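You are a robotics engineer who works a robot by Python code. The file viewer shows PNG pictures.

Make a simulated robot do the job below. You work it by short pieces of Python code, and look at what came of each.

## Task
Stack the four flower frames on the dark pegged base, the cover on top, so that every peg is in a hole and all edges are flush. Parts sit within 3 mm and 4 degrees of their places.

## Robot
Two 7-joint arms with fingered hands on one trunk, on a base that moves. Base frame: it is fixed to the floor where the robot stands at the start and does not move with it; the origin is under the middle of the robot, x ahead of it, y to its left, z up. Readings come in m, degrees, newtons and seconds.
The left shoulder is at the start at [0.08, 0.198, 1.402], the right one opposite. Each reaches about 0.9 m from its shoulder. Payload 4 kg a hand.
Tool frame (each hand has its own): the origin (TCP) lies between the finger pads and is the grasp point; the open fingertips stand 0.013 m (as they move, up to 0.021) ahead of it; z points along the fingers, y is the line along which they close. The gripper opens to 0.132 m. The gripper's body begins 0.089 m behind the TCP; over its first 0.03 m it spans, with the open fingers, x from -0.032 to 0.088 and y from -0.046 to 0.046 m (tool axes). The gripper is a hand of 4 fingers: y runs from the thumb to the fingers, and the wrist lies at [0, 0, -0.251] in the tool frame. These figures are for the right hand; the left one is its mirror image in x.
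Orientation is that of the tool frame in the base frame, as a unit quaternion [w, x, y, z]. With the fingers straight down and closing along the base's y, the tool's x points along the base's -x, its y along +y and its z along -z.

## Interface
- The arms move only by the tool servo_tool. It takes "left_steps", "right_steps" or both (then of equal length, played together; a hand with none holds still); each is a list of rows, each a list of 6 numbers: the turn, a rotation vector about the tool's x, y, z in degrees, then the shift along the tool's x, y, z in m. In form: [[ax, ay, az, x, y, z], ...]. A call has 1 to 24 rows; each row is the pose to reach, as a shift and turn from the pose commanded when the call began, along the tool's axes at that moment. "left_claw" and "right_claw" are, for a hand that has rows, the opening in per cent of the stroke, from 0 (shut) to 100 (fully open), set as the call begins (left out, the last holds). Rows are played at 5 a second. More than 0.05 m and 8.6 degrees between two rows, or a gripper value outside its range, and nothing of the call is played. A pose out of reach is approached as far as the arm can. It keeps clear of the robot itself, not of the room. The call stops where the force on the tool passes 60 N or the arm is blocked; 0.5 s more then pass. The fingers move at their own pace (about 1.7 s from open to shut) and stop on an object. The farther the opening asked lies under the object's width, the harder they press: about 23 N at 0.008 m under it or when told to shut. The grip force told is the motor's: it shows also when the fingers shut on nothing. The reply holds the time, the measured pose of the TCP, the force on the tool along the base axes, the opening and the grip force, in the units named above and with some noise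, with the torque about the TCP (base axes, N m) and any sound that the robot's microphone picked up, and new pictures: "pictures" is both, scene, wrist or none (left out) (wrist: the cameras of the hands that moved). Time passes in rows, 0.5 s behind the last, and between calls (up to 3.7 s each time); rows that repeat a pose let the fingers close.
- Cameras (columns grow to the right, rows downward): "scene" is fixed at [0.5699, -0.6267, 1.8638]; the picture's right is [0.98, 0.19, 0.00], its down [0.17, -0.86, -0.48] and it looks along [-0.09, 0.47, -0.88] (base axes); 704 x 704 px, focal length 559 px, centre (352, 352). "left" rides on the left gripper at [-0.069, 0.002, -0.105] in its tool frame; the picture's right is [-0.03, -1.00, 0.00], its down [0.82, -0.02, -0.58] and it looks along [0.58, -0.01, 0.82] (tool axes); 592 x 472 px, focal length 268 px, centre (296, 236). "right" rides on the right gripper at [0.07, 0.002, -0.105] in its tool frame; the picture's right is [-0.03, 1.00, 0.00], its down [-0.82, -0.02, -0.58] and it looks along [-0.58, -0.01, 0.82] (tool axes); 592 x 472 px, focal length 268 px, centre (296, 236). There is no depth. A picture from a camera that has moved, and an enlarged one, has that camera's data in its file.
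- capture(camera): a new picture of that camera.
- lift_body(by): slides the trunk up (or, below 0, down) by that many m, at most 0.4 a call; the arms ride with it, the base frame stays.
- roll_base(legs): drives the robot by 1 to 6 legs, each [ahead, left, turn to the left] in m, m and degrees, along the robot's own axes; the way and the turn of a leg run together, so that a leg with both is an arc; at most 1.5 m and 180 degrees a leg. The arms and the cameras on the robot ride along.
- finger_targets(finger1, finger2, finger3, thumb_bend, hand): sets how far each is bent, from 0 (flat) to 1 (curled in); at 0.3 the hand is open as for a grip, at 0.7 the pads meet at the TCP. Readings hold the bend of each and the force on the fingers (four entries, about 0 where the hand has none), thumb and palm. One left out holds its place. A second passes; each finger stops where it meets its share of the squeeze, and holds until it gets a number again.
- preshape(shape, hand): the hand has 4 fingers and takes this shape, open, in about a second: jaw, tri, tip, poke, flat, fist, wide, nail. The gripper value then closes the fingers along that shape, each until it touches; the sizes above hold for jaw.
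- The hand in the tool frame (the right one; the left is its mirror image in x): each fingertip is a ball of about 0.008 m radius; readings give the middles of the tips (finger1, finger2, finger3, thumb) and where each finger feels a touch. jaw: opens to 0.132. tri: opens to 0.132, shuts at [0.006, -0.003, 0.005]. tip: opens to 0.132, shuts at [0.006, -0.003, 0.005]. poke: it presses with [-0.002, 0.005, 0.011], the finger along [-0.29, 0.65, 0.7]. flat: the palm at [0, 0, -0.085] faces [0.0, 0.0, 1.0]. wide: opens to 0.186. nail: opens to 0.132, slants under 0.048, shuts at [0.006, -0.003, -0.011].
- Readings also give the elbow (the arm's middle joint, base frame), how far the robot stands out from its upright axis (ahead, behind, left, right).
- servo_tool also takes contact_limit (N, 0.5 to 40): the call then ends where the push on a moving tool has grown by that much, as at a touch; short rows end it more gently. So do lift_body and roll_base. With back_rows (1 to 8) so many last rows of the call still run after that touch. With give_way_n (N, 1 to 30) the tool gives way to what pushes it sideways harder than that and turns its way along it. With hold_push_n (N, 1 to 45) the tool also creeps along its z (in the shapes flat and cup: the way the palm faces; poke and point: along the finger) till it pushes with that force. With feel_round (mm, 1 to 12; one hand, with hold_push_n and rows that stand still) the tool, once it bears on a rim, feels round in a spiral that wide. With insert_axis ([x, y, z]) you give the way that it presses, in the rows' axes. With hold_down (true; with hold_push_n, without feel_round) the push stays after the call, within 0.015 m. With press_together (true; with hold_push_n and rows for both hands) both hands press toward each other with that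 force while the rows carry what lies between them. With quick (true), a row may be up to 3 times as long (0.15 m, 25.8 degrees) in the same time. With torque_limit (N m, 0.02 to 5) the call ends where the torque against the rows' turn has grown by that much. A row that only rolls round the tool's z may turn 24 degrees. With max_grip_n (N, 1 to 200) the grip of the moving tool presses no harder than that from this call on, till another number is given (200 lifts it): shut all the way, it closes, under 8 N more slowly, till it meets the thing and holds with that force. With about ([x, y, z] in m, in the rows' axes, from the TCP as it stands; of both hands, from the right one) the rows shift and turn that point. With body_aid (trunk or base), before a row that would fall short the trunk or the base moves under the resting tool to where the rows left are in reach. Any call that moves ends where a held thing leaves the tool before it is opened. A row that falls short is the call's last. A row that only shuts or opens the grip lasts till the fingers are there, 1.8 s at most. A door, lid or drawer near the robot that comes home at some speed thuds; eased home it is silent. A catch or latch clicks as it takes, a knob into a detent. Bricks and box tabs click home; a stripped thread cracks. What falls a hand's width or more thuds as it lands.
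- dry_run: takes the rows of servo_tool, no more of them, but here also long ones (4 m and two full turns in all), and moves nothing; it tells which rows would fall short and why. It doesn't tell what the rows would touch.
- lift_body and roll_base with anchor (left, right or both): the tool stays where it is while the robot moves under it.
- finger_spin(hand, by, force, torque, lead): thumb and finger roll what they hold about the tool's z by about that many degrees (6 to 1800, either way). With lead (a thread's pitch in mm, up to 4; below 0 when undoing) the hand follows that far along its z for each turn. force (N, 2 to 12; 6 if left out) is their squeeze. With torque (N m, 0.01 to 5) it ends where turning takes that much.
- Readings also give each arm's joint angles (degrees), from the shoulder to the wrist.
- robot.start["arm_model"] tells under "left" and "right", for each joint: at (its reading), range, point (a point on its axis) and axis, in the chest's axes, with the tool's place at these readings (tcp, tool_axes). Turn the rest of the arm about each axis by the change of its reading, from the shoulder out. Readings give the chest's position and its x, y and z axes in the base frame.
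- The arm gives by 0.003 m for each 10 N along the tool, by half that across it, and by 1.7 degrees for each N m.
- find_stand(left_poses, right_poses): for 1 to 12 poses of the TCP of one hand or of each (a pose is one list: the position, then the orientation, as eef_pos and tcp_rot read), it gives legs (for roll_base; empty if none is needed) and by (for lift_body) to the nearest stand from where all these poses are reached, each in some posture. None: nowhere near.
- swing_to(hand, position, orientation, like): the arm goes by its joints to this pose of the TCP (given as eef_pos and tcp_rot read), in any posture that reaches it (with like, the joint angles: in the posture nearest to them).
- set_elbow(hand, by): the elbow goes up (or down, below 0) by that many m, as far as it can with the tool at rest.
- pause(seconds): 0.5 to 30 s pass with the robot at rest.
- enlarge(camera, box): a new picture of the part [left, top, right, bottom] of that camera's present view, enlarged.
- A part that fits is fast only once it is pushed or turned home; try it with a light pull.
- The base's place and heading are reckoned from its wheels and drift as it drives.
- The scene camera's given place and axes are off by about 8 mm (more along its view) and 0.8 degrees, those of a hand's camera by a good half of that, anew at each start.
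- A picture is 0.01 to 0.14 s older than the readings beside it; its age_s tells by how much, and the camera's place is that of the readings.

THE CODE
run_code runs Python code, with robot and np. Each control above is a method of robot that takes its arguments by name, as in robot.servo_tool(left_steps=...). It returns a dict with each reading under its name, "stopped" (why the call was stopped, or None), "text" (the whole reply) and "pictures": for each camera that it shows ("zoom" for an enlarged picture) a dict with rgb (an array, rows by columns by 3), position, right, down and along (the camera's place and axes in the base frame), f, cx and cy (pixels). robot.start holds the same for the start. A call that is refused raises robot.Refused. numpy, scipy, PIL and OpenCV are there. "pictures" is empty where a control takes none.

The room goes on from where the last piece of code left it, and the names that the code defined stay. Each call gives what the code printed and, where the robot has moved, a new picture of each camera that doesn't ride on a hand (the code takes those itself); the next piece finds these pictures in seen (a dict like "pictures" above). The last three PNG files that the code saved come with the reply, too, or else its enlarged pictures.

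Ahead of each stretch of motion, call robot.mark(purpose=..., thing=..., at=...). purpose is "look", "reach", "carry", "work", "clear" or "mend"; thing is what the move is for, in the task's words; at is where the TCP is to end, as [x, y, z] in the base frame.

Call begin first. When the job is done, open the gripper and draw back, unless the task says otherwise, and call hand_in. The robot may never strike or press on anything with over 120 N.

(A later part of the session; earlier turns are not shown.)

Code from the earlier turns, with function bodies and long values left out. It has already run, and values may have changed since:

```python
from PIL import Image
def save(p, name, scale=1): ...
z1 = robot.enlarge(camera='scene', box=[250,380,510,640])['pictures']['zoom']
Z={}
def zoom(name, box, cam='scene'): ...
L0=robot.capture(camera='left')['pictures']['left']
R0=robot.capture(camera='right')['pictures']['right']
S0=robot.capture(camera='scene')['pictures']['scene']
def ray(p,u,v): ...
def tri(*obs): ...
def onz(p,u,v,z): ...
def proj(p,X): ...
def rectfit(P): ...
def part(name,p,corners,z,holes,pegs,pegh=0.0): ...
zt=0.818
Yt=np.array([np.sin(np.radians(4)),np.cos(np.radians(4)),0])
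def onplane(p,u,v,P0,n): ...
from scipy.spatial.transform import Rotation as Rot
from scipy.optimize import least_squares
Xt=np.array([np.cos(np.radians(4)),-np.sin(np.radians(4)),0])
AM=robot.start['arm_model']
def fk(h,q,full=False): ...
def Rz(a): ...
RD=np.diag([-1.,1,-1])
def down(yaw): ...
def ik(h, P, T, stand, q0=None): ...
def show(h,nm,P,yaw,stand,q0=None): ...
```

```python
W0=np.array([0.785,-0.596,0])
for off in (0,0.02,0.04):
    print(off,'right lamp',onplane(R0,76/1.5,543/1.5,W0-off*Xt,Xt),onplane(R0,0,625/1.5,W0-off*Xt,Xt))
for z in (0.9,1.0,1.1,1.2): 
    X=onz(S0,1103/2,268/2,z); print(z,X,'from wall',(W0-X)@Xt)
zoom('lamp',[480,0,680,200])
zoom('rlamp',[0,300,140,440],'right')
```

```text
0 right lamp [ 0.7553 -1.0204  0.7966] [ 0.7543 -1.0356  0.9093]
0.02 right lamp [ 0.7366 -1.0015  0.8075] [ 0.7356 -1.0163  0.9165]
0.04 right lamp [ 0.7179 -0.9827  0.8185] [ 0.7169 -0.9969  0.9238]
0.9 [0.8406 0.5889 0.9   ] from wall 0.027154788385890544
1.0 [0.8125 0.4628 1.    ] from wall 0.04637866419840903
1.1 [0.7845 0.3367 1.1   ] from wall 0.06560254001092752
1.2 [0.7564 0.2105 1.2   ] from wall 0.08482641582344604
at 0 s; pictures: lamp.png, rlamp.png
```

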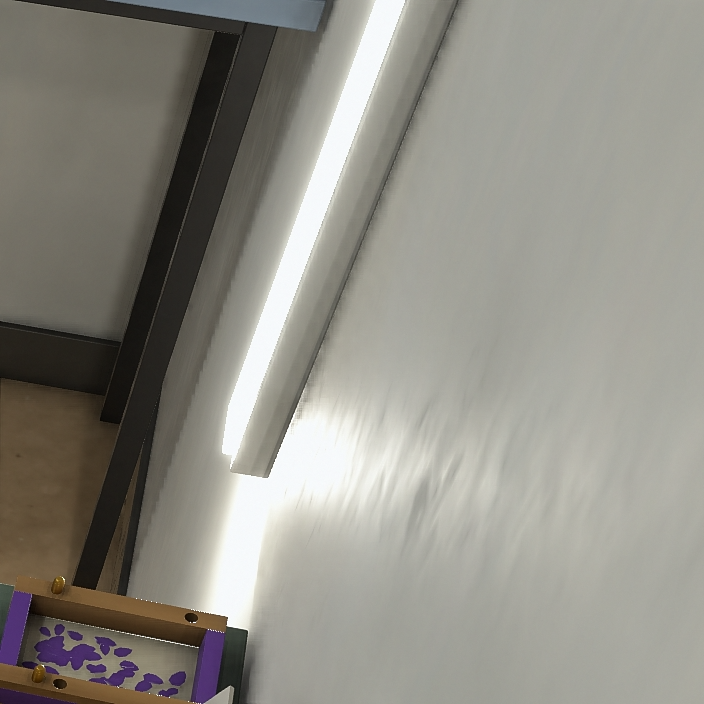

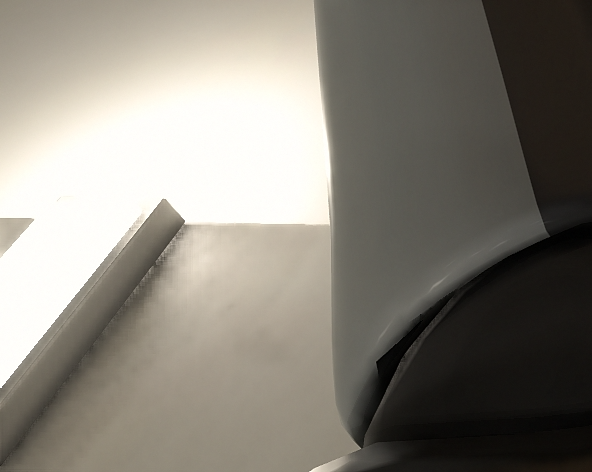

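```python
def reach_map():
    m=AM['left']; P=np.array(m['point'])
    L1=np.linalg.norm(P[2]-P[1]); L2=np.linalg.norm(P[3]-P[2]); print(L1,L2,np.linalg.norm(P[5]-P[3]))
    out=[]
    for q2 in np.arange(-60,120,2.):
        for q3 in np.arange(-20,91,4.):
            for q4 in np.arange(8,142,4.):
                s=q2+q3+q4
                if s>116 or s<40: continue
                out.append((q2,q3,q4))
    out=np.array(out)
    def ang(v): return np.arctan2(np.hypot(v[0],v[1]),-v[2])
    a1=ang(P[2]-P[1])+np.radians(out[:,0]-m['at'][1]); a2=ang(P[3]-P[2])+np.radians(out[:,0]+out[:,1]-m['at'][1]-m['at'][2])
    a3=ang(P[5]-P[3])+np.radians(out.sum(1)-sum(m['at'][1:4])); L3=np.linalg.norm(P[5]-P[3])
    r=L1*np.sin(a1)+L2*np.sin(a2)+L3*np.sin(a3); z=-(L1*np.cos(a1)+L2*np.cos(a2)+L3*np.cos(a3))-0.251
    for zz in np.arange(-0.62,-0.2,0.03):
        k=np.abs(z-zz)<0.005
        if k.any(): print('tcp dz %.2f  r %.3f .. %.3f'%(zz,r[k].min(),r[k].max()))
reach_map()
```

```text
0.167980891770463 0.17173546517827934 0.30728140197545306
tcp dz -0.62  r -0.086 .. 0.534
tcp dz -0.59  r -0.053 .. 0.554
tcp dz -0.56  r -0.008 .. 0.570
tcp dz -0.53  r 0.036 .. 0.585
tcp dz -0.50  r 0.061 .. 0.599
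tcp dz -0.47  r 0.081 .. 0.610
tcp dz -0.44  r 0.098 .. 0.618
tcp dz -0.41  r 0.116 .. 0.627
tcp dz -0.38  r 0.226 .. 0.635
tcp dz -0.35  r 0.375 .. 0.639
tcp dz -0.32  r 0.427 .. 0.643
tcp dz -0.29  r 0.459 .. 0.646
tcp dz -0.26  r 0.477 .. 0.647
tcp dz -0.23  r 0.491 .. 0.646
at 0 s; pictures: none, as the robot has not moved
```

```python
import cv2
def q2R(q): return Rot.from_quat([q[1],q[2],q[3],q[0]]).as_matrix()
def pose(r,h): return np.array(r[h+'_eef_pos']), q2R(r[h+'_tcp_rot'])
def draw_tips(p,r,h,name,sc=2):
    im=cv2.resize(np.ascontiguousarray(p['rgb']).astype(np.uint8),None,fx=sc,fy=sc,interpolation=cv2.INTER_CUBIC)
    P,T=pose(r,h)
    for t in r[h+'_fingertips']:
        X=P+T@np.array(t); o=np.array(p['position']); d=X-o; D=np.linalg.norm(d); d/=D
        a=np.cross(d,[0.3,0.2,1]); a/=np.linalg.norm(a); b=np.cross(d,a)
        for th in np.linspace(0,2*np.pi,40):
            uv=proj(p,X+0.008*(a*np.cos(th)+b*np.sin(th)))*sc
            cv2.circle(im,(int(uv[0]),int(uv[1])),1,(255,0,0),-1)
    Image.fromarray(im).save(name)
draw_tips(L0,robot.start,'left','tl.png'); draw_tips(R0,robot.start,'right','tr.png')
p=robot.enlarge(camera='scene',box=[90,440,200,550])['pictures']['zoom']; Z['rt']=p
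draw_tips(p,robot.start,'right','ts.png',1)
```

```text
at 0 s; pictures: tl.png, tr.png, ts.png
```

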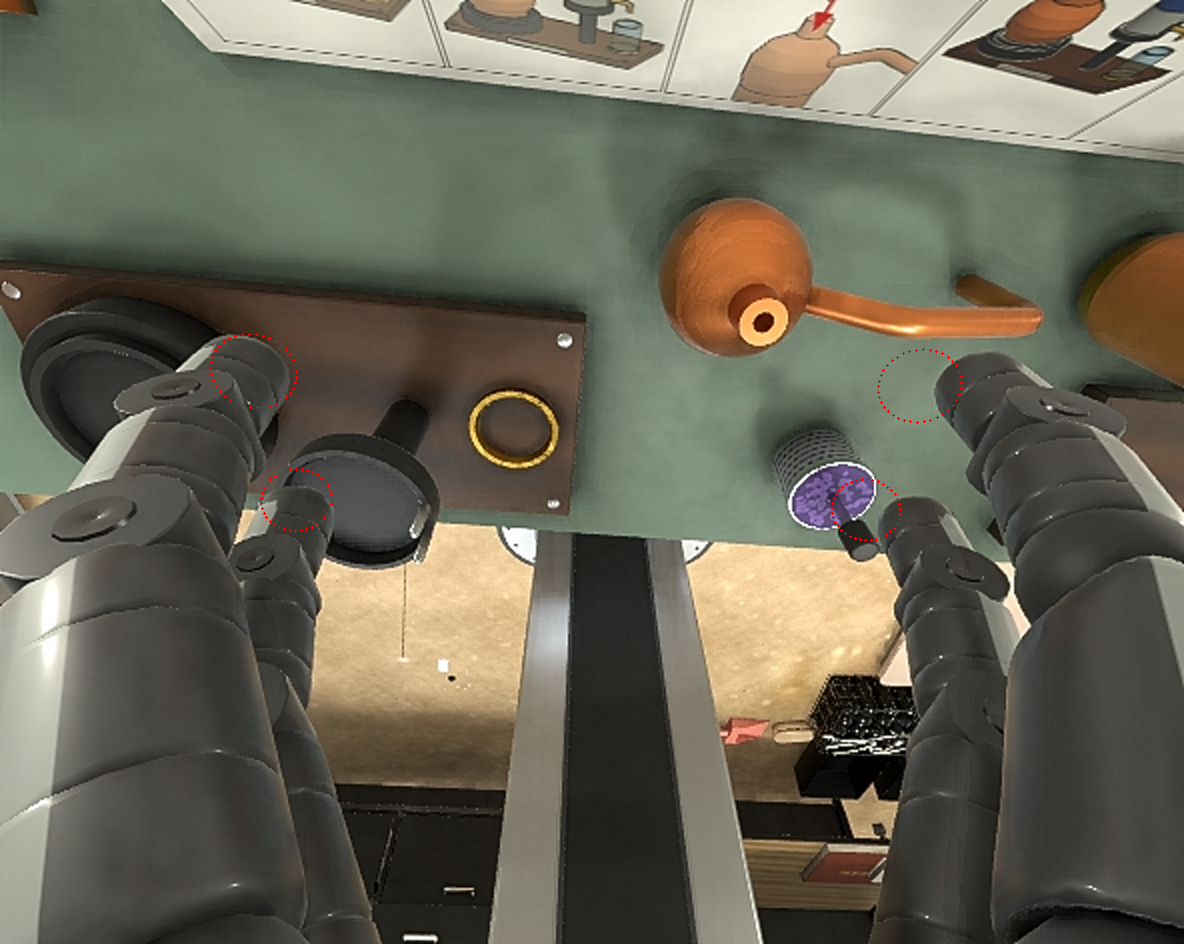

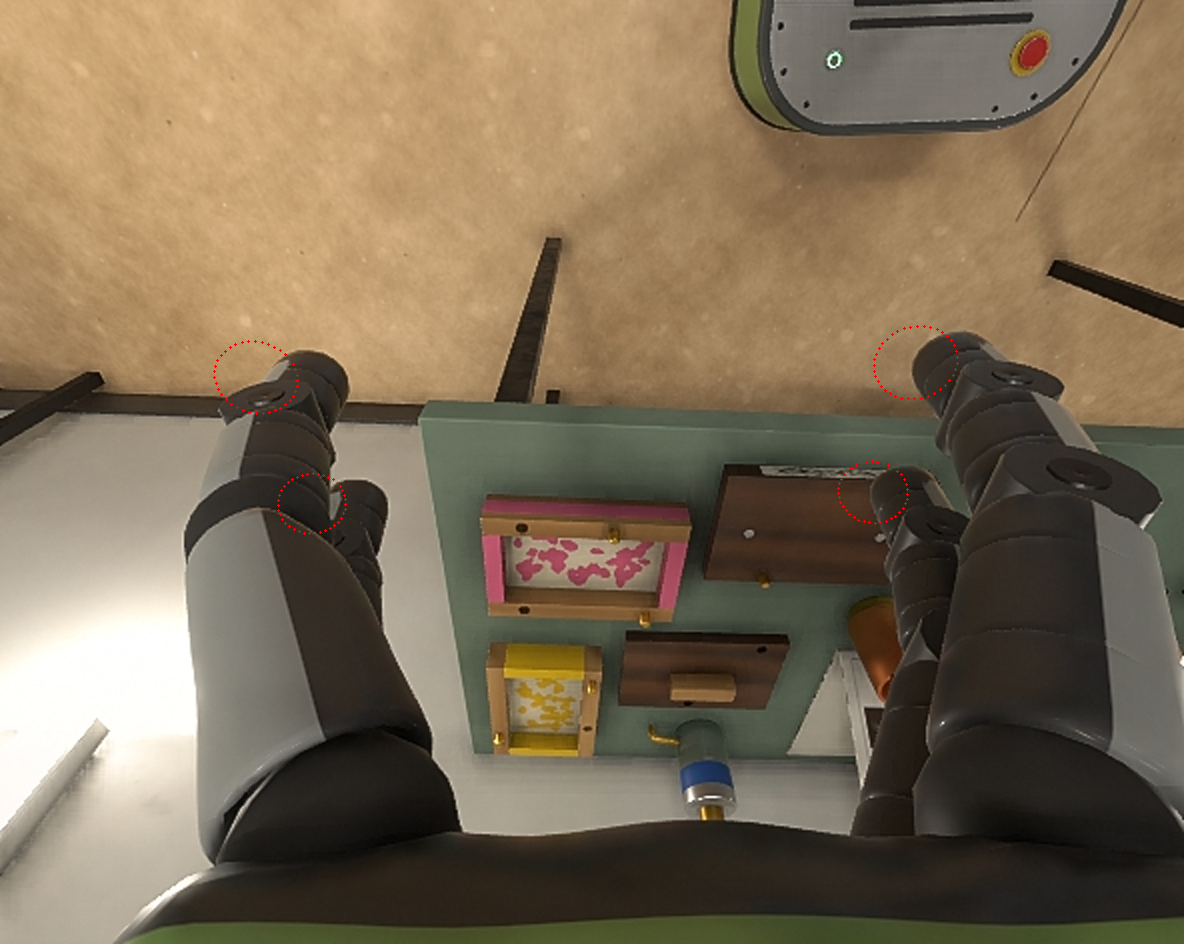

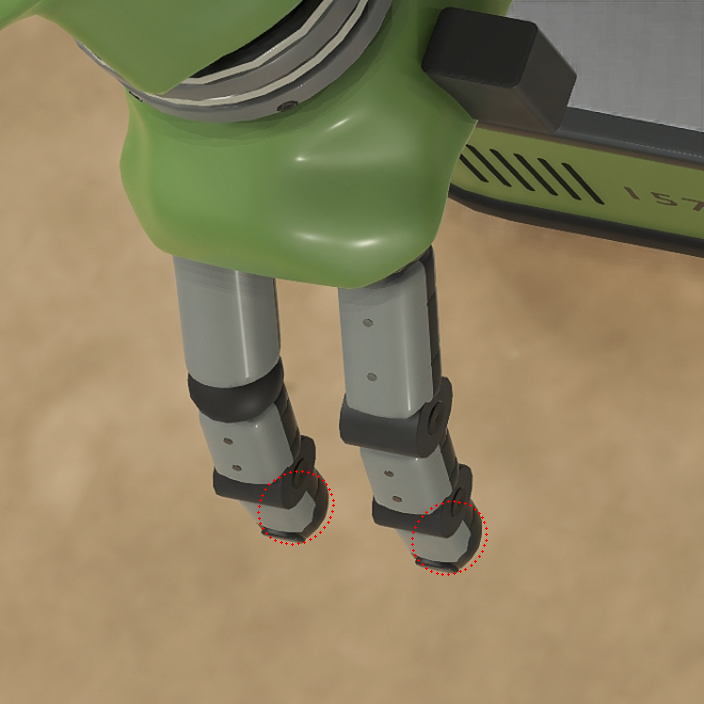

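```python
def zq(name,box,cam):
    p=robot.enlarge(camera=cam,box=box)['pictures']['zoom']; Z[name]=p; return p
zq('lt1',[75,155,225,275],'left'); zq('lt2',[410,165,560,285],'left')
zq('rt1',[95,160,245,280],'right'); zq('rt2',[400,155,550,275],'right')
def side(names,out,sc=1.5):
    ims=[np.asarray(Z[n]['rgb']).astype(np.uint8) for n in names]
    im=np.hstack(ims).astype(float); im=255*(im/255)**0.7
    Image.fromarray(im.astype(np.uint8)).resize((int(im.shape[1]*sc),int(im.shape[0]*sc)),Image.BICUBIC).save(out)
side(['lt1','lt2'],'a.png'); side(['rt1','rt2'],'b.png')
for n in ['lt1','lt2','rt1','rt2']: print(Z[n]['f'],Z[n]['cx'],Z[n]['cy'])
```

```text
1053.7 870.3 318.6
1053.7 -447.4 279.3
1053.7 791.6 298.9
1053.7 -408.1 318.6
at 0 s; pictures: a.png, b.png
```

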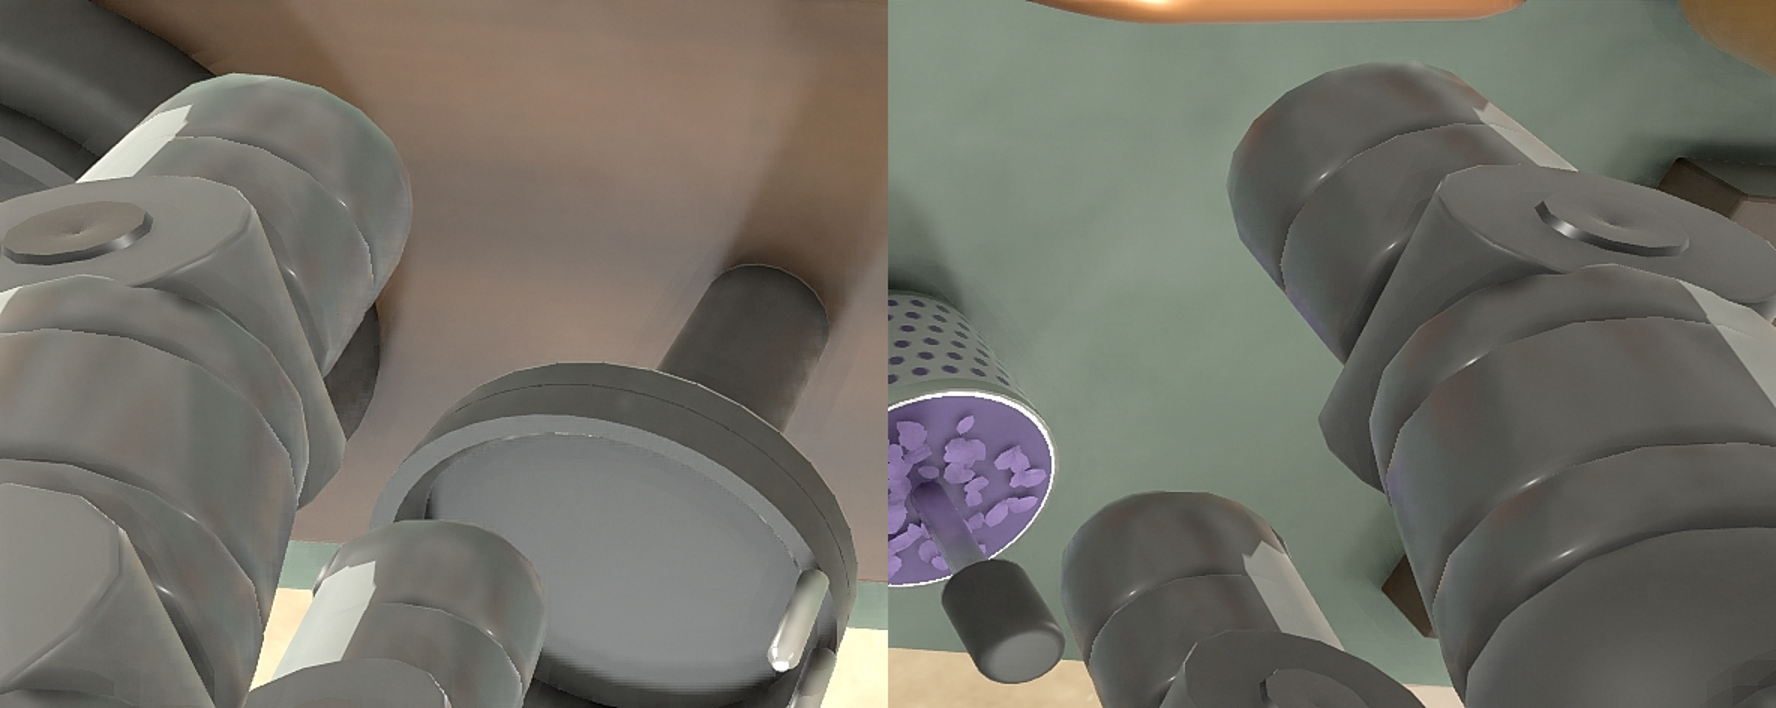

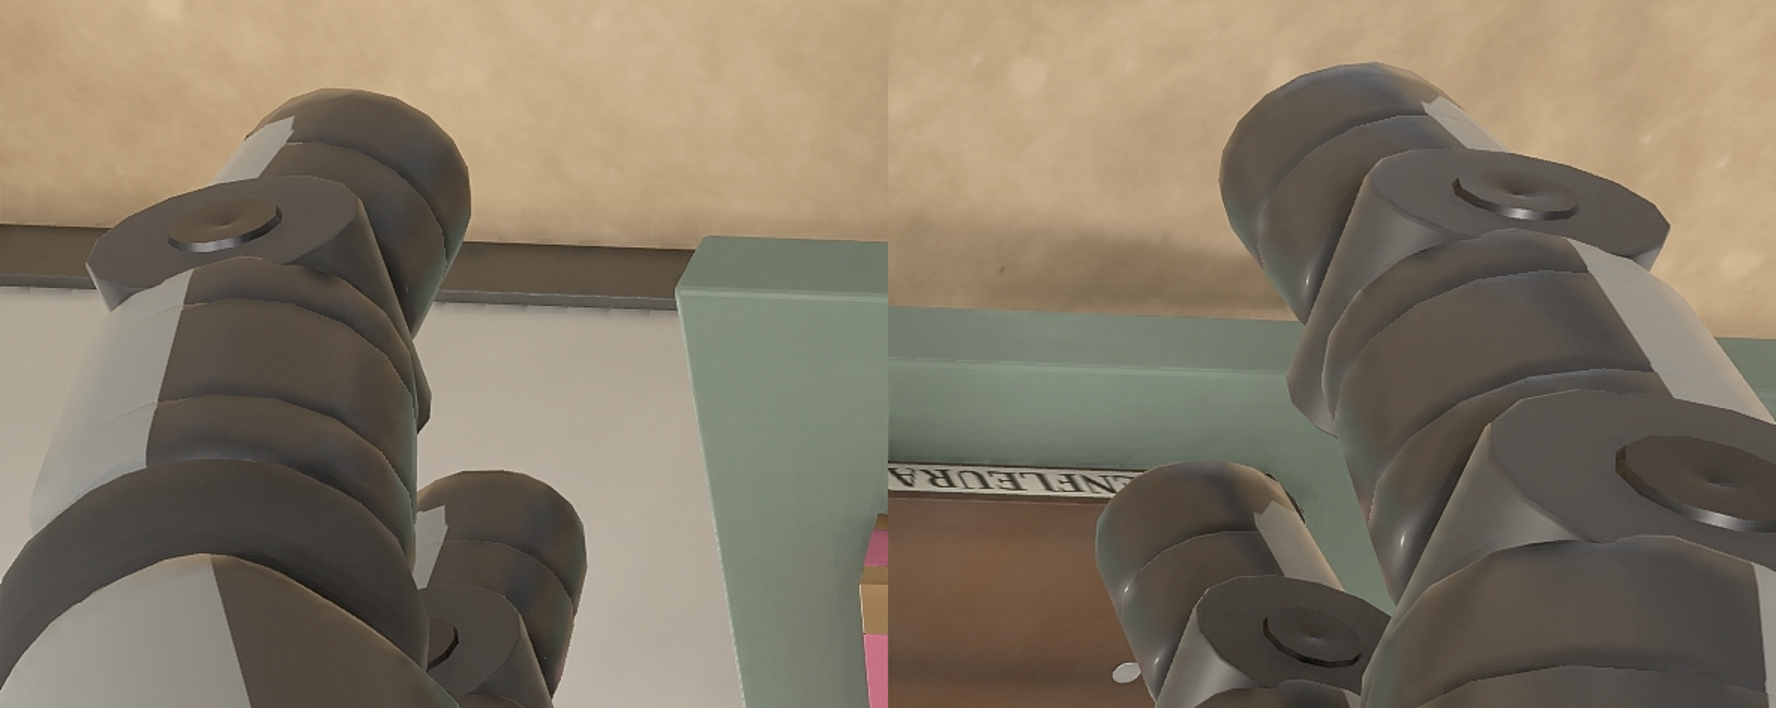

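```python
def camR(p): 
    M=np.array([p['right'],p['down'],p['along']],float).T; U,_,V=np.linalg.svd(M); return U@V
# nominal mounts from the start pictures
MOUNT={}
for h,p in (('left',L0),('right',R0)):
    P,T=pose(robot.start,h); MOUNT[h]=(T.T@(np.array(p['position'])-P), T.T@camR(p)); print(h,MOUNT[h])
def rv(v): return Rot.from_rotvec(v).as_matrix()
class Par:
    def __init__(s): s.v={}; s.m={}; s.s={}
    def add(s,k,m,sg):
        m=np.atleast_1d(np.array(m,float)); s.m[k]=m.copy(); s.v[k]=m.copy(); s.s[k]=np.broadcast_to(np.array(sg,float),m.shape).copy()
PR=Par()
d2r=np.pi/180
PR.add('scene',np.zeros(6),[.006]*3+[.6*d2r]*3)
PR.add('left',np.zeros(6),[.004]*3+[.35*d2r]*3); PR.add('right',np.zeros(6),[.004]*3+[.35*d2r]*3)
PR.add('zt',0.818,0.02); PR.add('dim',[0.150,0.104,0.028,0.018,0.012],[.003,.003,.004,.004,.004])
PR.add('tipr',[0.008,0.0],[0.0005,0.001]); PR.add('pin',[0.027,0.076,-0.018],0.01); PR.add('pegh',0.010,0.003)
PR.add('st0',np.zeros(3),[1e-5]*3)
for k,v in dict(base=(0.4457,-0.2842,86.3),pink=(0.47,-0.4592,85.9),yellow=(0.6658,-0.5048,-4.5),cover=(0.6293,-0.3528,86.4),purple=(0.7627,0.457,-4.9),orange=(0.717,0.305,-4.5)).items():
    PR.add(k,[v[0],v[1],v[2]*d2r],[.05,.05,.1])
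PR.add('pat',[0.0505,-0.0297,-0.046,-0.046,0.021,0.0525,-0.0584,0.0356,0.005,-0.0503],0.002); PR.add('rail',0.044,0.001)
def campose(p,cam,V,st='st0'):
    o=np.array(p['position'],float); R=camR(p); e=V[cam]
    if cam=='scene': return o+e[:3], rv(e[3:])@R
    T=R@MOUNT[cam][1].T; P=o-T@MOUNT[cam][0]
    o=P+T@(MOUNT[cam][0]+e[:3]); R=T@rv(e[3:])@MOUNT[cam][1]
    if st is None: return o,R
    s=V[st]; c=np.r_[STAND.get(st,(0,0)),0]; Q=rv([0,0,s[2]])
    return Q@(o-c)+c+np.r_[s[:2],0], Q@R
STAND={}
def pj(p,o,R,X):
    v=(np.atleast_2d(X)-o)@R; return np.c_[p['cx']+p['f']*v[:,0]/v[:,2], p['cy']+p['f']*v[:,1]/v[:,2]]
def ppt(V,k,a,b,z):
    x,y,t=V[k]; return np.array([x+a*np.cos(t)-b*np.sin(t), y+a*np.sin(t)+b*np.cos(t), z])
def topz(V,k): return V['zt'][0]+V['dim'][{'base':3,'cover':4}.get(k,2)]
def corner(k,sa,sb,bot=False): return lambda V: ppt(V,k,sa*V['dim'][0]/2,sb*V['dim'][1]/2,V['zt'][0] if bot else topz(V,k))
def feat(k,lev,sb,peg=False,flip=False):
    def f(V):
        a=V['pat'][2*lev+(0 if sb>0 else 1)]; b=sb*V['rail'][0]
        if flip: a,b=-a,-b
        return ppt(V,k,a,b,topz(V,k)+(V['pegh'][0] if peg else 0))
    return f
def free(k,X): PR.add(k,X,0.05); return lambda V: V[k]
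TERMS=[]
def obs(p,cam,f,u,v,sg=1.5,st='st0',tag=''):
    def t(V):
        o,R=campose(p,cam,V,st); return (pj(p,o,R,f(V))[0]-np.array([u,v]))/sg
    TERMS.append((tag or '%s(%d,%d)'%(cam,u,v),t))
def tool_cam(cam,V): e=V[cam]; return MOUNT[cam][0]+e[:3], rv(e[3:])@MOUNT[cam][1]
def tipobs(p,cam,tip,pts,off=0):
    pts=(np.array(pts,float)-[off,0])/1.5
    def t(V):
        o,R=tool_cam(cam,V); d=np.c_[(pts[:,0]-p['cx'])/p['f'],(pts[:,1]-p['cy'])/p['f'],np.ones(len(pts))]@R.T; d/=np.linalg.norm(d,axis=1)[:,None]
        return (np.linalg.norm(np.cross(np.array(tip)+[0,0,V['tipr'][1]]-o,d),axis=1)-V['tipr'][0])/0.0004
    TERMS.append(('tip'+cam+str(tip),t))
tipobs(Z['lt1'],'left',(-.018,.074,.005),[(185,88),(215,76),(240,73),(280,79),(320,89),(355,108),(385,133),(403,166),(412,205),(408,238)])
tipobs(Z['lt1'],'left',(.018,.074,.005),[(335,553),(355,537),(385,524),(420,519),(455,521),(490,530),(520,550),(540,578),(547,605)])
tipobs(Z['lt2'],'left',(-.018,-.074,.005),[(1228,187),(1234,152),(1255,120),(1285,93),(1320,74),(1360,63),(1410,62),(1445,70),(1235,225)],888)
tipobs(Z['lt2'],'left',(.018,-.074,.005),[(1060,590),(1064,550),(1085,523),(1115,502),(1155,492),(1195,492),(1230,500),(1260,518)],888)
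tipobs(Z['rt1'],'right',(.018,-.074,.005),[(275,108),(300,95),(325,88),(360,90),(400,100),(435,120),(458,148),(469,175),(470,210)])
tipobs(Z['rt1'],'right',(-.018,-.074,.005),[(425,487),(445,476),(470,471),(505,471),(540,480),(568,498),(583,520),(587,550)])
tipobs(Z['rt2'],'right',(.018,.074,.005),[(1219,180),(1225,148),(1245,113),(1275,88),(1310,70),(1345,63),(1380,63),(1410,74)],888)
tipobs(Z['rt2'],'right',(-.018,.074,.005),[(1095,545),(1098,517),(1115,492),(1140,473),(1175,462),(1210,461),(1240,467),(1265,480)],888)
def pinobs(p,cam,sx,sy,u,v):
    def t(V):
        o,R=tool_cam(cam,V); return (pj(p,o,R,V['pin']*[sx,sy,1])[0]-np.array([u,v])/1.5)/2.5
    TERMS.append(('pin'+cam,t))
pinobs(Z['lt1'],'left',-1,1,77,229); pinobs(Z['lt2'],'left',-1,-1,1617-888,219); pinobs(Z['rt1'],'right',1,-1,224,220); pinobs(Z['rt2'],'right',1,1,1518-888,190)
S='scene'
for (sa,sb),uv in {(-1,1):(90,571),(-1,-1):(466,668),(1,-1):(606,156),(1,1):(253,69)}.items(): obs(Z['base'],S,corner('base',sa,sb),*uv)
obs(Z['base'],S,corner('base',-1,-1,True),466,684); obs(Z['base'],S,corner('base',-1,1,True),94,587)
obs(Z['base'],S,feat('base',0,1,True),250,138); obs(Z['base'],S,feat('base',0,-1,True),481,489)
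for (sa,sb),uv in {(-1,1):(88,561),(-1,-1):(450,671),(1,-1):(593,131),(1,1):(254,38)}.items(): obs(Z['pink'],S,corner('pink',sa,sb),*uv)
obs(Z['pink'],S,feat('pink',1,1),147,460); obs(Z['pink'],S,feat('pink',1,-1),450,550); obs(Z['pink'],S,feat('pink',2,1,True),219,218); obs(Z['pink'],S,feat('pink',2,-1,True),546,191)
for (sa,sb),uv in {(-1,-1):(40,458),(1,-1):(583,620),(1,1):(649,221),(-1,1):(133,72)}.items(): obs(Z['yellow'],S,corner('yellow',sa,sb),*uv)
obs(Z['yellow'],S,feat('yellow',2,1),452,194); obs(Z['yellow'],S,feat('yellow',2,-1),504,562); obs(Z['yellow'],S,feat('yellow',3,1,True),185,108); obs(Z['yellow'],S,feat('yellow',3,-1,True),450,540)
for (sa,sb),uv in {(-1,1):(101,584),(-1,-1):(489,686),(1,-1):(587,145),(1,1):(225,55)}.items(): obs(Z['cover'],S,corner('cover',sa,sb),*uv)
obs(Z['cover'],S,feat('cover',4,-1,flip=True),233,144); obs(Z['cover'],S,feat('cover',4,1,flip=True),507,417)
F=Z['far']
obs(F,S,corner('purple',-1,1),274,82); obs(F,S,corner('purple',1,1),635,153); obs(F,S,corner('purple',-1,-1),229,260); obs(F,S,corner('purple',-1,-1,True),220,308)
obs(F,S,feat('purple',0,1),572,154); obs(F,S,feat('purple',0,-1),346,268); obs(F,S,feat('purple',1,1,True),345,87,2.5); obs(F,S,feat('purple',1,-1,True),311,239,2.5)
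obs(F,S,corner('orange',-1,1),126,331); obs(F,S,corner('orange',-1,-1),77,535); obs(F,S,corner('orange',-1,-1,True),70,574)
obs(F,S,feat('orange',3,-1,flip=True),220,364); obs(F,S,feat('orange',4,-1,True,True),444,386,2.5)
Rr='right'
obs(Z['r1'],Rr,feat('pink',1,1),173,178); obs(Z['r1'],Rr,feat('pink',1,-1),177,327)
for (sa,sb),uv in {(-1,1):(99,159),(-1,-1):(112,336),(1,-1):(444,348),(1,1):(479,174)}.items(): obs(Z['r1'],Rr,corner('pink',sa,sb),*uv)
obs(Z['r1'],Rr,corner('pink',-1,1,True),109,117); obs(Z['r1'],Rr,corner('pink',1,1,True),471,132)
obs(Z['r2'],Rr,corner('base',-1,1),167,83); obs(Z['r2'],Rr,corner('base',-1,-1),124,272); obs(Z['r2'],Rr,corner('base',-1,1,True),160,61); obs(Z['r2'],Rr,feat('base',0,-1,True),233,281,2.5)
obs(Z['r3'],Rr,feat('cover',4,-1,flip=True),526,114); obs(Z['r3'],Rr,feat('cover',4,1,flip=True),397,207)
obs(Z['r3'],Rr,corner('cover',-1,1,True),288,80); obs(Z['r3'],Rr,corner('cover',1,1,True),570,87); obs(Z['r3'],Rr,corner('cover',1,1),576,105); obs(Z['r3'],Rr,corner('cover',1,-1),532,217); obs(Z['r3'],Rr,corner('cover',-1,-1),276,211)
obs(Z['r3'],Rr,feat('yellow',2,1),223,251); obs(Z['r3'],Rr,corner('yellow',-1,1),247,152); obs(Z['r3'],Rr,corner('yellow',-1,-1),47,146); obs(Z['r3'],Rr,corner('yellow',1,1),231,300); obs(Z['r3'],Rr,corner('yellow',1,-1),60,296)
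for k,X,a,b in (('s1',(0.4264,0.0639,0.84),(159,242),(415,378)),('s2',(0.5266,0.0572,0.84),(415,299),(423,255)),('s3',(0.563,-0.0136,0.9147),(500,369),(572,242))):
    f=free(k,X); obs(Z['mid'],S,f,*a); obs(L0,'left',f,b[0]/1.5,b[1]/1.5,0.7)
Pr,Tr=pose(robot.start,'right')
obs(Z['rt'],S,lambda V:Pr+Tr@np.array([0.018,-0.074,0.005]),291,506,5); obs(Z['rt'],S,lambda V:Pr+Tr@np.array([-0.018,-0.074,0.005]),445,536,5)
def solve(keys=None,terms=None,verbose=True):
    keys=keys or list(PR.v); terms=terms or TERMS
    def un(x):
        V=dict(PR.v); i=0
        for k in keys: n=len(PR.m[k]); V[k]=PR.m[k]+x[i:i+n]*PR.s[k]; i+=n
        return V
    def res(x):
        V=un(x); return np.concatenate([x]+[t(V) for _,t in terms])
    x0=np.concatenate([(PR.v[k]-PR.m[k])/PR.s[k] for k in keys])
    s=least_squares(res,x0,loss='soft_l1',f_scale=2,max_nfev=15)
    PR.v=un(s.x); C=np.sqrt(np.diag(np.linalg.inv(s.jac.T@s.jac))); i=0; PR.sd={}
    for k in keys:
        n=len(PR.m[k]); PR.sd[k]=C[i:i+n]*PR.s[k]; i+=n
        if verbose is True or (verbose and k in verbose): print(k,PR.v[k],'+-',PR.sd[k])
    print('rms',np.sqrt(np.mean(s.fun**2)))
    for tag,t in terms:
        r=t(PR.v)
        if np.sqrt(np.mean(r**2))>2: print('  big',tag,np.round(r[:8],1))
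import time; t0=time.time(); solve(); print(time.time()-t0)
```

```text
left (array([-0.0699,  0.0005, -0.1043]), array([[-0.0261,  0.8165,  0.5768],
       [-0.9997, -0.0208, -0.0159],
       [-0.001 , -0.577 ,  0.8167]]))
right (array([ 0.069 ,  0.0033, -0.1066]), array([[-0.0243, -0.816 , -0.5776],
       [ 0.9997, -0.0196, -0.0143],
       [ 0.0004, -0.5778,  0.8162]]))
scene [ 0.0006 -0.0006 -0.0001 -0.0027 -0.0013 -0.0042] +- [0.0031 0.0023 0.0031 0.0023 0.0031 0.0016]
left [ 0.0017  0.0024  0.0058  0.0001 -0.0001  0.0024] +- [0.0006 0.001  0.0012 0.005  0.0048 0.0028]
right [ 0.0029 -0.0099 -0.0028  0.0026  0.0009  0.0027] +- [0.0003 0.0004 0.001  0.0022 0.0021 0.0014]
zt [0.8181] +- [0.0016]
dim [0.15   0.1041 0.028  0.0162 0.0118] +- [0.0005 0.0004 0.0005 0.0007 0.0006]
tipr [ 0.0079 -0.0002] +- [0.0002 0.0009]
pin [ 0.0259  0.0723 -0.0159] +- [0.002  0.0033 0.0042]
pegh [0.0104] +- [0.0006]
st0 [-0.  0.  0.] +- [0. 0. 0.]
base [ 0.4487 -0.2865  1.5011] +- [0.0008 0.0009 0.0024]
pink [ 0.4726 -0.4622  1.4914] +- [0.001  0.0006 0.0023]
yellow [ 0.6681 -0.5083 -0.0838] +- [0.0017 0.0007 0.0026]
cover [ 0.6324 -0.3564  1.5046] +- [0.0014 0.001  0.0025]
purple [ 0.769   0.4501 -0.089 ] +- [0.0018 0.0038 0.0046]
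orange [ 0.7224  0.3018 -0.0682] +- [0.0016 0.0032 0.0067]
pat [ 0.0504 -0.0298 -0.0459 -0.0461  0.0208  0.0525 -0.0584  0.0357  0.005  -0.0503] +- [0.0005 0.0004 0.0004 0.0004 0.0004 0.0004 0.0005 0.0004 0.0004 0.0004]
rail [0.0441] +- [0.0002]
s1 [0.4294 0.0645 0.8394] +- [0.0013 0.0012 0.0026]
s2 [0.5284 0.0581 0.8374] +- [0.0012 0.001  0.003 ]
s3 [ 0.5645 -0.0122  0.9083] +- [0.0009 0.0008 0.0021]
rms 3.311622676277635
  big tipleft(0.018, 0.074, 0.005) [ 0.  -1.3 -3.1 -4.6 -4.9 -3.7 -1.9  0.1]
  big tipleft(-0.018, -0.074, 0.005) [-14.8 -12.9  -8.7  -4.    0.3   4.4   8.6  11.3]
  big tipleft(0.018, -0.074, 0.005) [-11.2 -14.4 -11.6  -6.2  -0.5   4.7   9.   12.3]
  big pinleft [-37.9  -0.2]
  big pinright [2.8 1.9]
  big scene(77,535) [ 2.2 -4. ]
18.044454097747803
at 0 s; pictures: none, as the robot has not moved
```

```python
def solve(keys=None,terms=None,verbose=True,loss='soft_l1',nfev=30):
    keys=keys or list(PR.v); terms=terms or TERMS
    def un(x):
        V=dict(PR.v); i=0
        for k in keys: n=len(PR.m[k]); V[k]=PR.m[k]+x[i:i+n]*PR.s[k]; i+=n
        return V
    def res(x):
        V=un(x); return np.concatenate([x]+[t(V) for _,t in terms])
    x0=np.concatenate([(PR.v[k]-PR.m[k])/PR.s[k] for k in keys])
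    s=least_squares(res,x0,loss=loss,f_scale=2,max_nfev=nfev,x_scale='jac',ftol=1e-5)
    PR.v=un(s.x); C=np.sqrt(np.diag(np.linalg.inv(s.jac.T@s.jac))); i=0; PR.sd={}
    for k in keys:
        n=len(PR.m[k]); PR.sd[k]=C[i:i+n]*PR.s[k]; i+=n
        if verbose is True or (verbose and k in verbose): print(k,PR.v[k],'+-',PR.sd[k])
    print('rms',np.sqrt(np.mean(s.fun**2)))
    for tag,t in terms:
        r=t(PR.v)
        if np.sqrt(np.mean(r**2))>2: print('  big',tag,np.round(r[:8],1))
solve(['left'],[t for t in TERMS if t[0].startswith('tipleft')],loss='linear')
solve(loss='linear')
```

```text
left [ 0.0052  0.0054  0.011  -0.     -0.0078  0.0036] +- [0.0005 0.0008 0.0004 0.0043 0.0048 0.0025]
rms 0.7783893655155272
scene [-0.0011  0.0003 -0.0034 -0.0031  0.0001 -0.0065] +- [0.0029 0.002  0.0029 0.002  0.0029 0.0014]
left [ 0.0047  0.006   0.0113  0.0031 -0.005   0.0026] +- [0.0004 0.0007 0.001  0.0039 0.0038 0.0022]
right [ 0.0027 -0.0102 -0.0024 -0.0005  0.0027  0.0047] +- [0.0003 0.0004 0.0009 0.0019 0.002  0.0013]
zt [0.82] +- [0.0015]
dim [0.1494 0.1037 0.0267 0.0143 0.0107] +- [0.0005 0.0004 0.0004 0.0006 0.0006]
tipr [ 0.0084 -0.0008] +- [0.0002 0.0009]
pin [ 0.0271  0.0699 -0.0174] +- [0.0007 0.0011 0.0016]
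pegh [0.0118] +- [0.0006]
st0 [-0.  0.  0.] +- [0. 0. 0.]
base [ 0.4469 -0.2869  1.4995] +- [0.0008 0.0009 0.0022]
pink [ 0.4703 -0.462   1.4882] +- [0.0009 0.0005 0.0021]
yellow [ 0.6649 -0.5085 -0.0858] +- [0.0015 0.0007 0.0023]
cover [ 0.6296 -0.3571  1.5019] +- [0.0013 0.0009 0.0024]
purple [ 0.7676  0.4452 -0.0904] +- [0.0016 0.0035 0.0042]
orange [ 0.7207  0.2973 -0.0717] +- [0.0015 0.0029 0.0054]
pat [ 0.0499 -0.0301 -0.0457 -0.0459  0.0203  0.0521 -0.0582  0.0354  0.005  -0.05  ] +- [0.0004 0.0004 0.0004 0.0004 0.0003 0.0004 0.0005 0.0004 0.0004 0.0004]
rail [0.044] +- [0.0002]
s1 [0.4274 0.0677 0.8325] +- [0.0012 0.001  0.0023]
s2 [0.5266 0.0611 0.8304] +- [0.0011 0.0009 0.0028]
s3 [ 0.5624 -0.0094  0.9017] +- [0.0008 0.0007 0.0019]
rms 0.6155312988080623
  big scene(77,535) [ 1.7 -3. ]
at 0 s; pictures: none, as the robot has not moved
```

```python
for i in range(4):
    r=robot.capture(camera='left'); p=r['pictures']['left']
    print(list(r.keys()) if i==0 else '', p['position'],p['along'],r.get('left_eef_pos'),r['text'][:200])
print(robot.start['pictures'].keys())
r=robot.dry_run(left_steps=[[0,0,0,0,0,0.0]]); print(r)
```

```text
['stopped', 'text', 'taken', 'pictures'] [0.6285 0.0442 1.0904] [-0.5785 -0.0143 -0.8156] None taken
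 [0.6285 0.0442 1.0904] [-0.5785 -0.0143 -0.8156] None taken
 [0.6285 0.0442 1.0904] [-0.5785 -0.0143 -0.8156] None taken
 [0.6285 0.0442 1.0904] [-0.5785 -0.0143 -0.8156] None taken
dict_keys(['scene', 'right', 'left'])
{'stopped': None, 'text': 'every row is in reach\nleft fingertips at the last pose, as now bent (base frame): [[0.575, 0.118, 0.982], [0.539, 0.118, 0.982], [0.539, -0.03, 0.982], [0.575, -0.03, 0.982]]', 'every row is in reach': '', 'left fingertips at the last pose, as now bent (base frame)': [[0.575, 0.118, 0.982], [0.539, 0.118, 0.982], [0.539, -0.03, 0.982], [0.575, -0.03, 0.982]], 'pictures': {}}
at 0 s; pictures: scene
```

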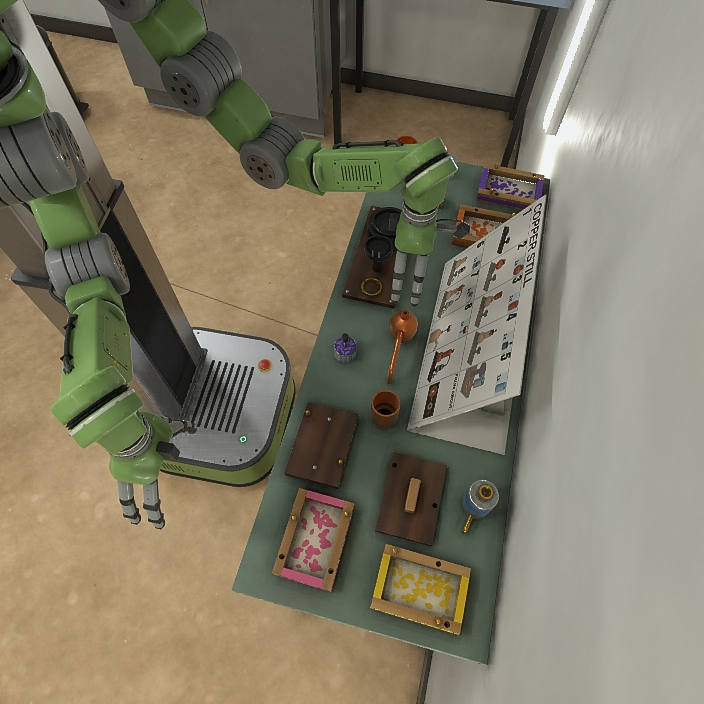

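```python
LOG=[]
def rep(r,hs=('left','right')):
    global last
    last=r; LOG.append({k:v for k,v in r.items() if k!='pictures'})
    print('stopped:',r['stopped'],'clock',r.get('clock'),'base',r.get('robot x, y, heading'),'chest z',r.get('chest position',[0,0,0])[2])
    for h in hs:
        P,T=pose(r,h); yaw=np.degrees(np.arctan2(-T[1,0],-T[0,0]))
        print(' ',h,P,'yaw %.2f'%yaw,'z-axis',T[:,2],'F',r[h+'_contact_force'],'Tq',r[h+'_ft_torque'],'w',r[h+'_grip_width'],'g',r[h+'_gripper_force'],'q',r[h+'_joint angles'])
    known=('clock','left_','right_','trunk travel','robot x','stands out','chest ')
    for l in r['text'].split('\n'):
        if not l.startswith(known): print('  >',l)
    return r
robot.mark(purpose='reach',thing='purple flower frame',at=[0.768,0.445,0.838])
r=rep(robot.roll_base(legs=[[0.125,0.35,0]]))
LA=robot.capture(camera='left')['pictures']['left']; save(LA,'LA.png',2)
RA=robot.capture(camera='right')['pictures']['right']; save(RA,'RA.png',1.5)
rA=r
for h,p in (('left',LA),('right',RA)):
    P,T=pose(r,h); print(h,T.T@(np.array(p['position'])-P))
```

```text
stopped: None clock 2.9 base [0.1251, 0.3492, 0.2] chest z 1.4018
  left [0.6861 0.3931 0.9856] yaw 0.00 z-axis [-0.004  0.002 -1.   ] F [0.2, 0.3, -0.8] Tq [0.0, 0.02, -0.05] w 0.1319 g 0.1 q [-17.8, 29.2, 6.6, 79.6, 113.6, 155.2, -138.5]
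  right [ 0.3693 -0.0891  1.0305] yaw -0.11 z-axis [-0.002  0.    -1.   ] F [0.4, -0.4, -0.1] Tq [-0.03, -0.02, -0.02] w 0.1319 g 0.1 q [56.2, -48.5, 84.5, 81.0, 109.3, 160.2, -37.0]
left [-0.0683  0.0014 -0.105 ]
right [ 0.0694  0.0014 -0.106 ]
at 3 s; pictures: scene, LA.png, RA.png
```

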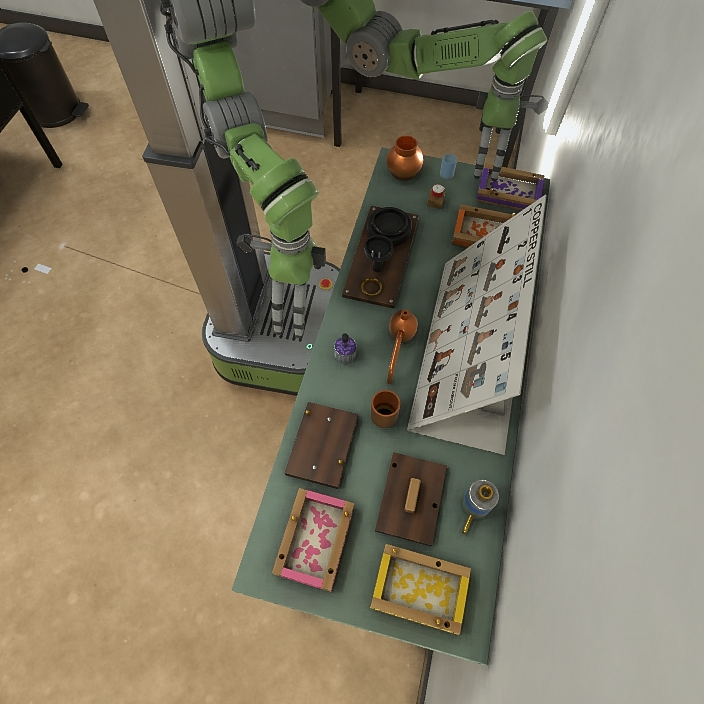

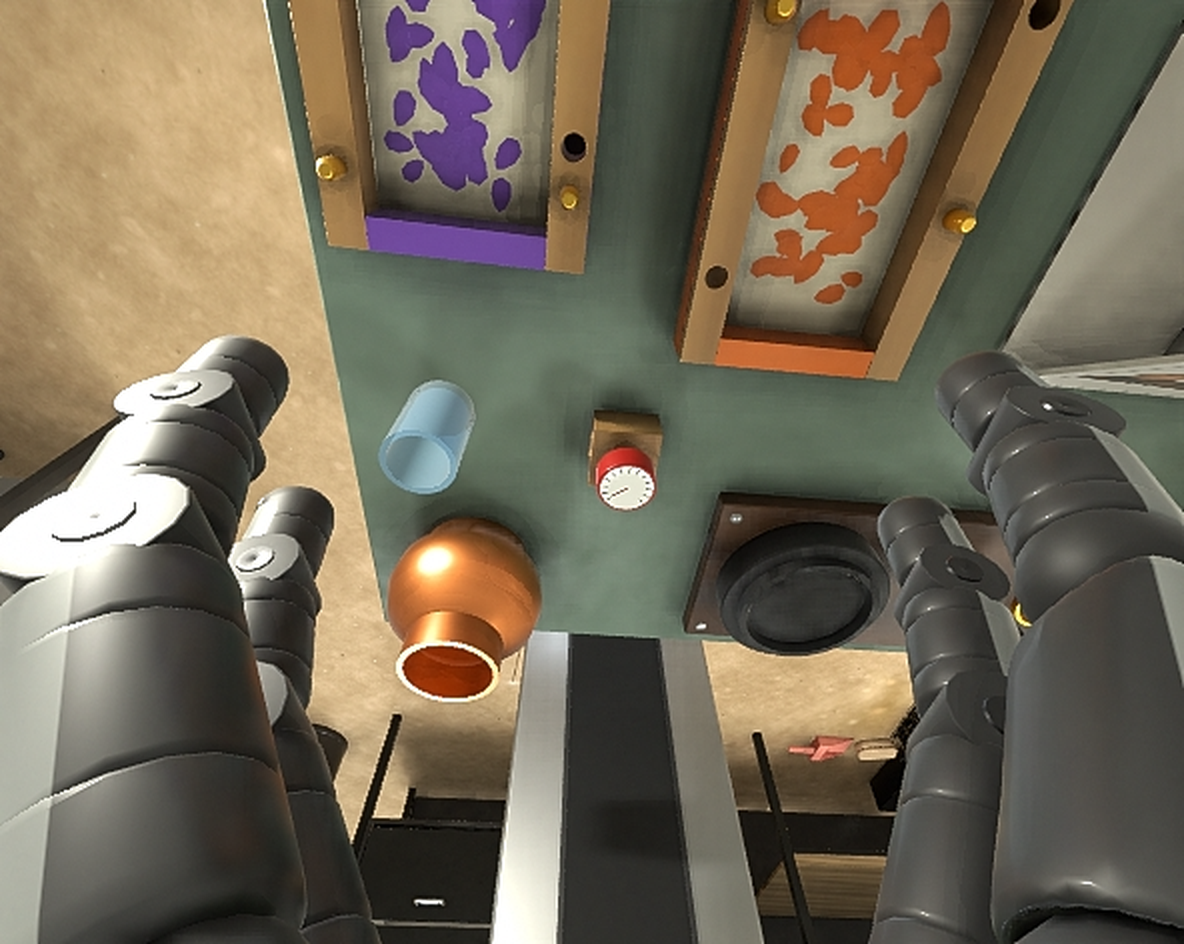

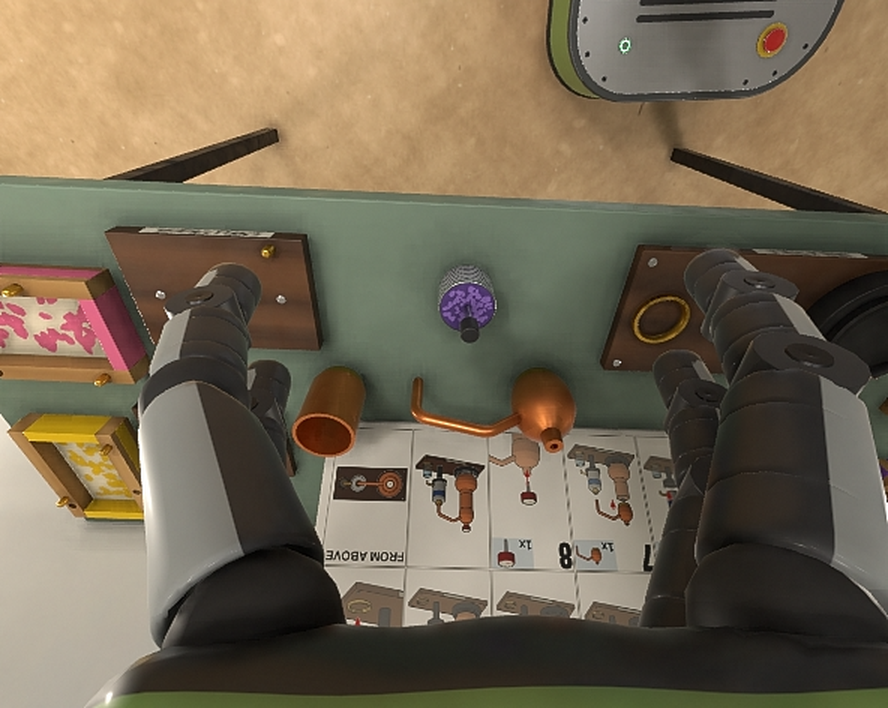

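```python
MOUNT['left']=(np.array([-0.0693,0.0016,-0.105]),MOUNT['left'][1]); MOUNT['right']=(np.array([0.0697,0.002,-0.1054]),MOUNT['right'][1])
PR.s['left'][:3]=0.006; PR.s['right'][:3]=0.006
STAND['stA']=(0.125,0.35); PR.add('stA',np.zeros(3),[.01,.01,1*d2r])
def oL(p,cam,sc,st,l,sg=0.7):
    for f,u,v in l: obs(p,cam,f,u/sc,v/sc,sg,st)
s4=free('s4',(0.44,0.32,0.832)); s5=free('s5',(0.54,0.315,0.832)); pot=free('pot',(0.49,0.46,0.91)); gauge=free('gauge',(0.59,0.37,0.87)); eas=free('eas',(0.63,0.2,0.82))
oL(LA,'left',2,'stA',[(corner('purple',-1,1),328,246),(corner('purple',-1,-1),584,274),(feat('purple',0,-1),573,146),(feat('purple',1,1,True),325,168),(feat('purple',1,-1,True),569,199),
 (corner('orange',-1,1),681,362),(corner('orange',-1,-1),897,381),(feat('orange',3,-1,flip=True),716,276),(feat('orange',3,1,flip=True),1043,12),(feat('orange',4,1,True,True),964,224),
 (s4,700,626),(s5,736,518),(pot,448,670),(gauge,626,487)])
oL(RA,'right',1.5,'stA',[(corner('base',1,1),306,235),(corner('base',-1,1),106,231),(corner('base',1,-1),319,350),(feat('base',0,1,True),265,253),(lambda V:V['s1'],652,262),(lambda V:V['s2'],617,363),(lambda V:V['s3'],554,446)],1.0)
p=zoom('far2',[360,125,480,245]); 
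zq('la1',[120,0,360,191],'left'); zq('la2',[320,0,592,217],'left'); side(['la1','la2'],'a.png')
```

```text
at 3 s; pictures: far2.png, a.png
```

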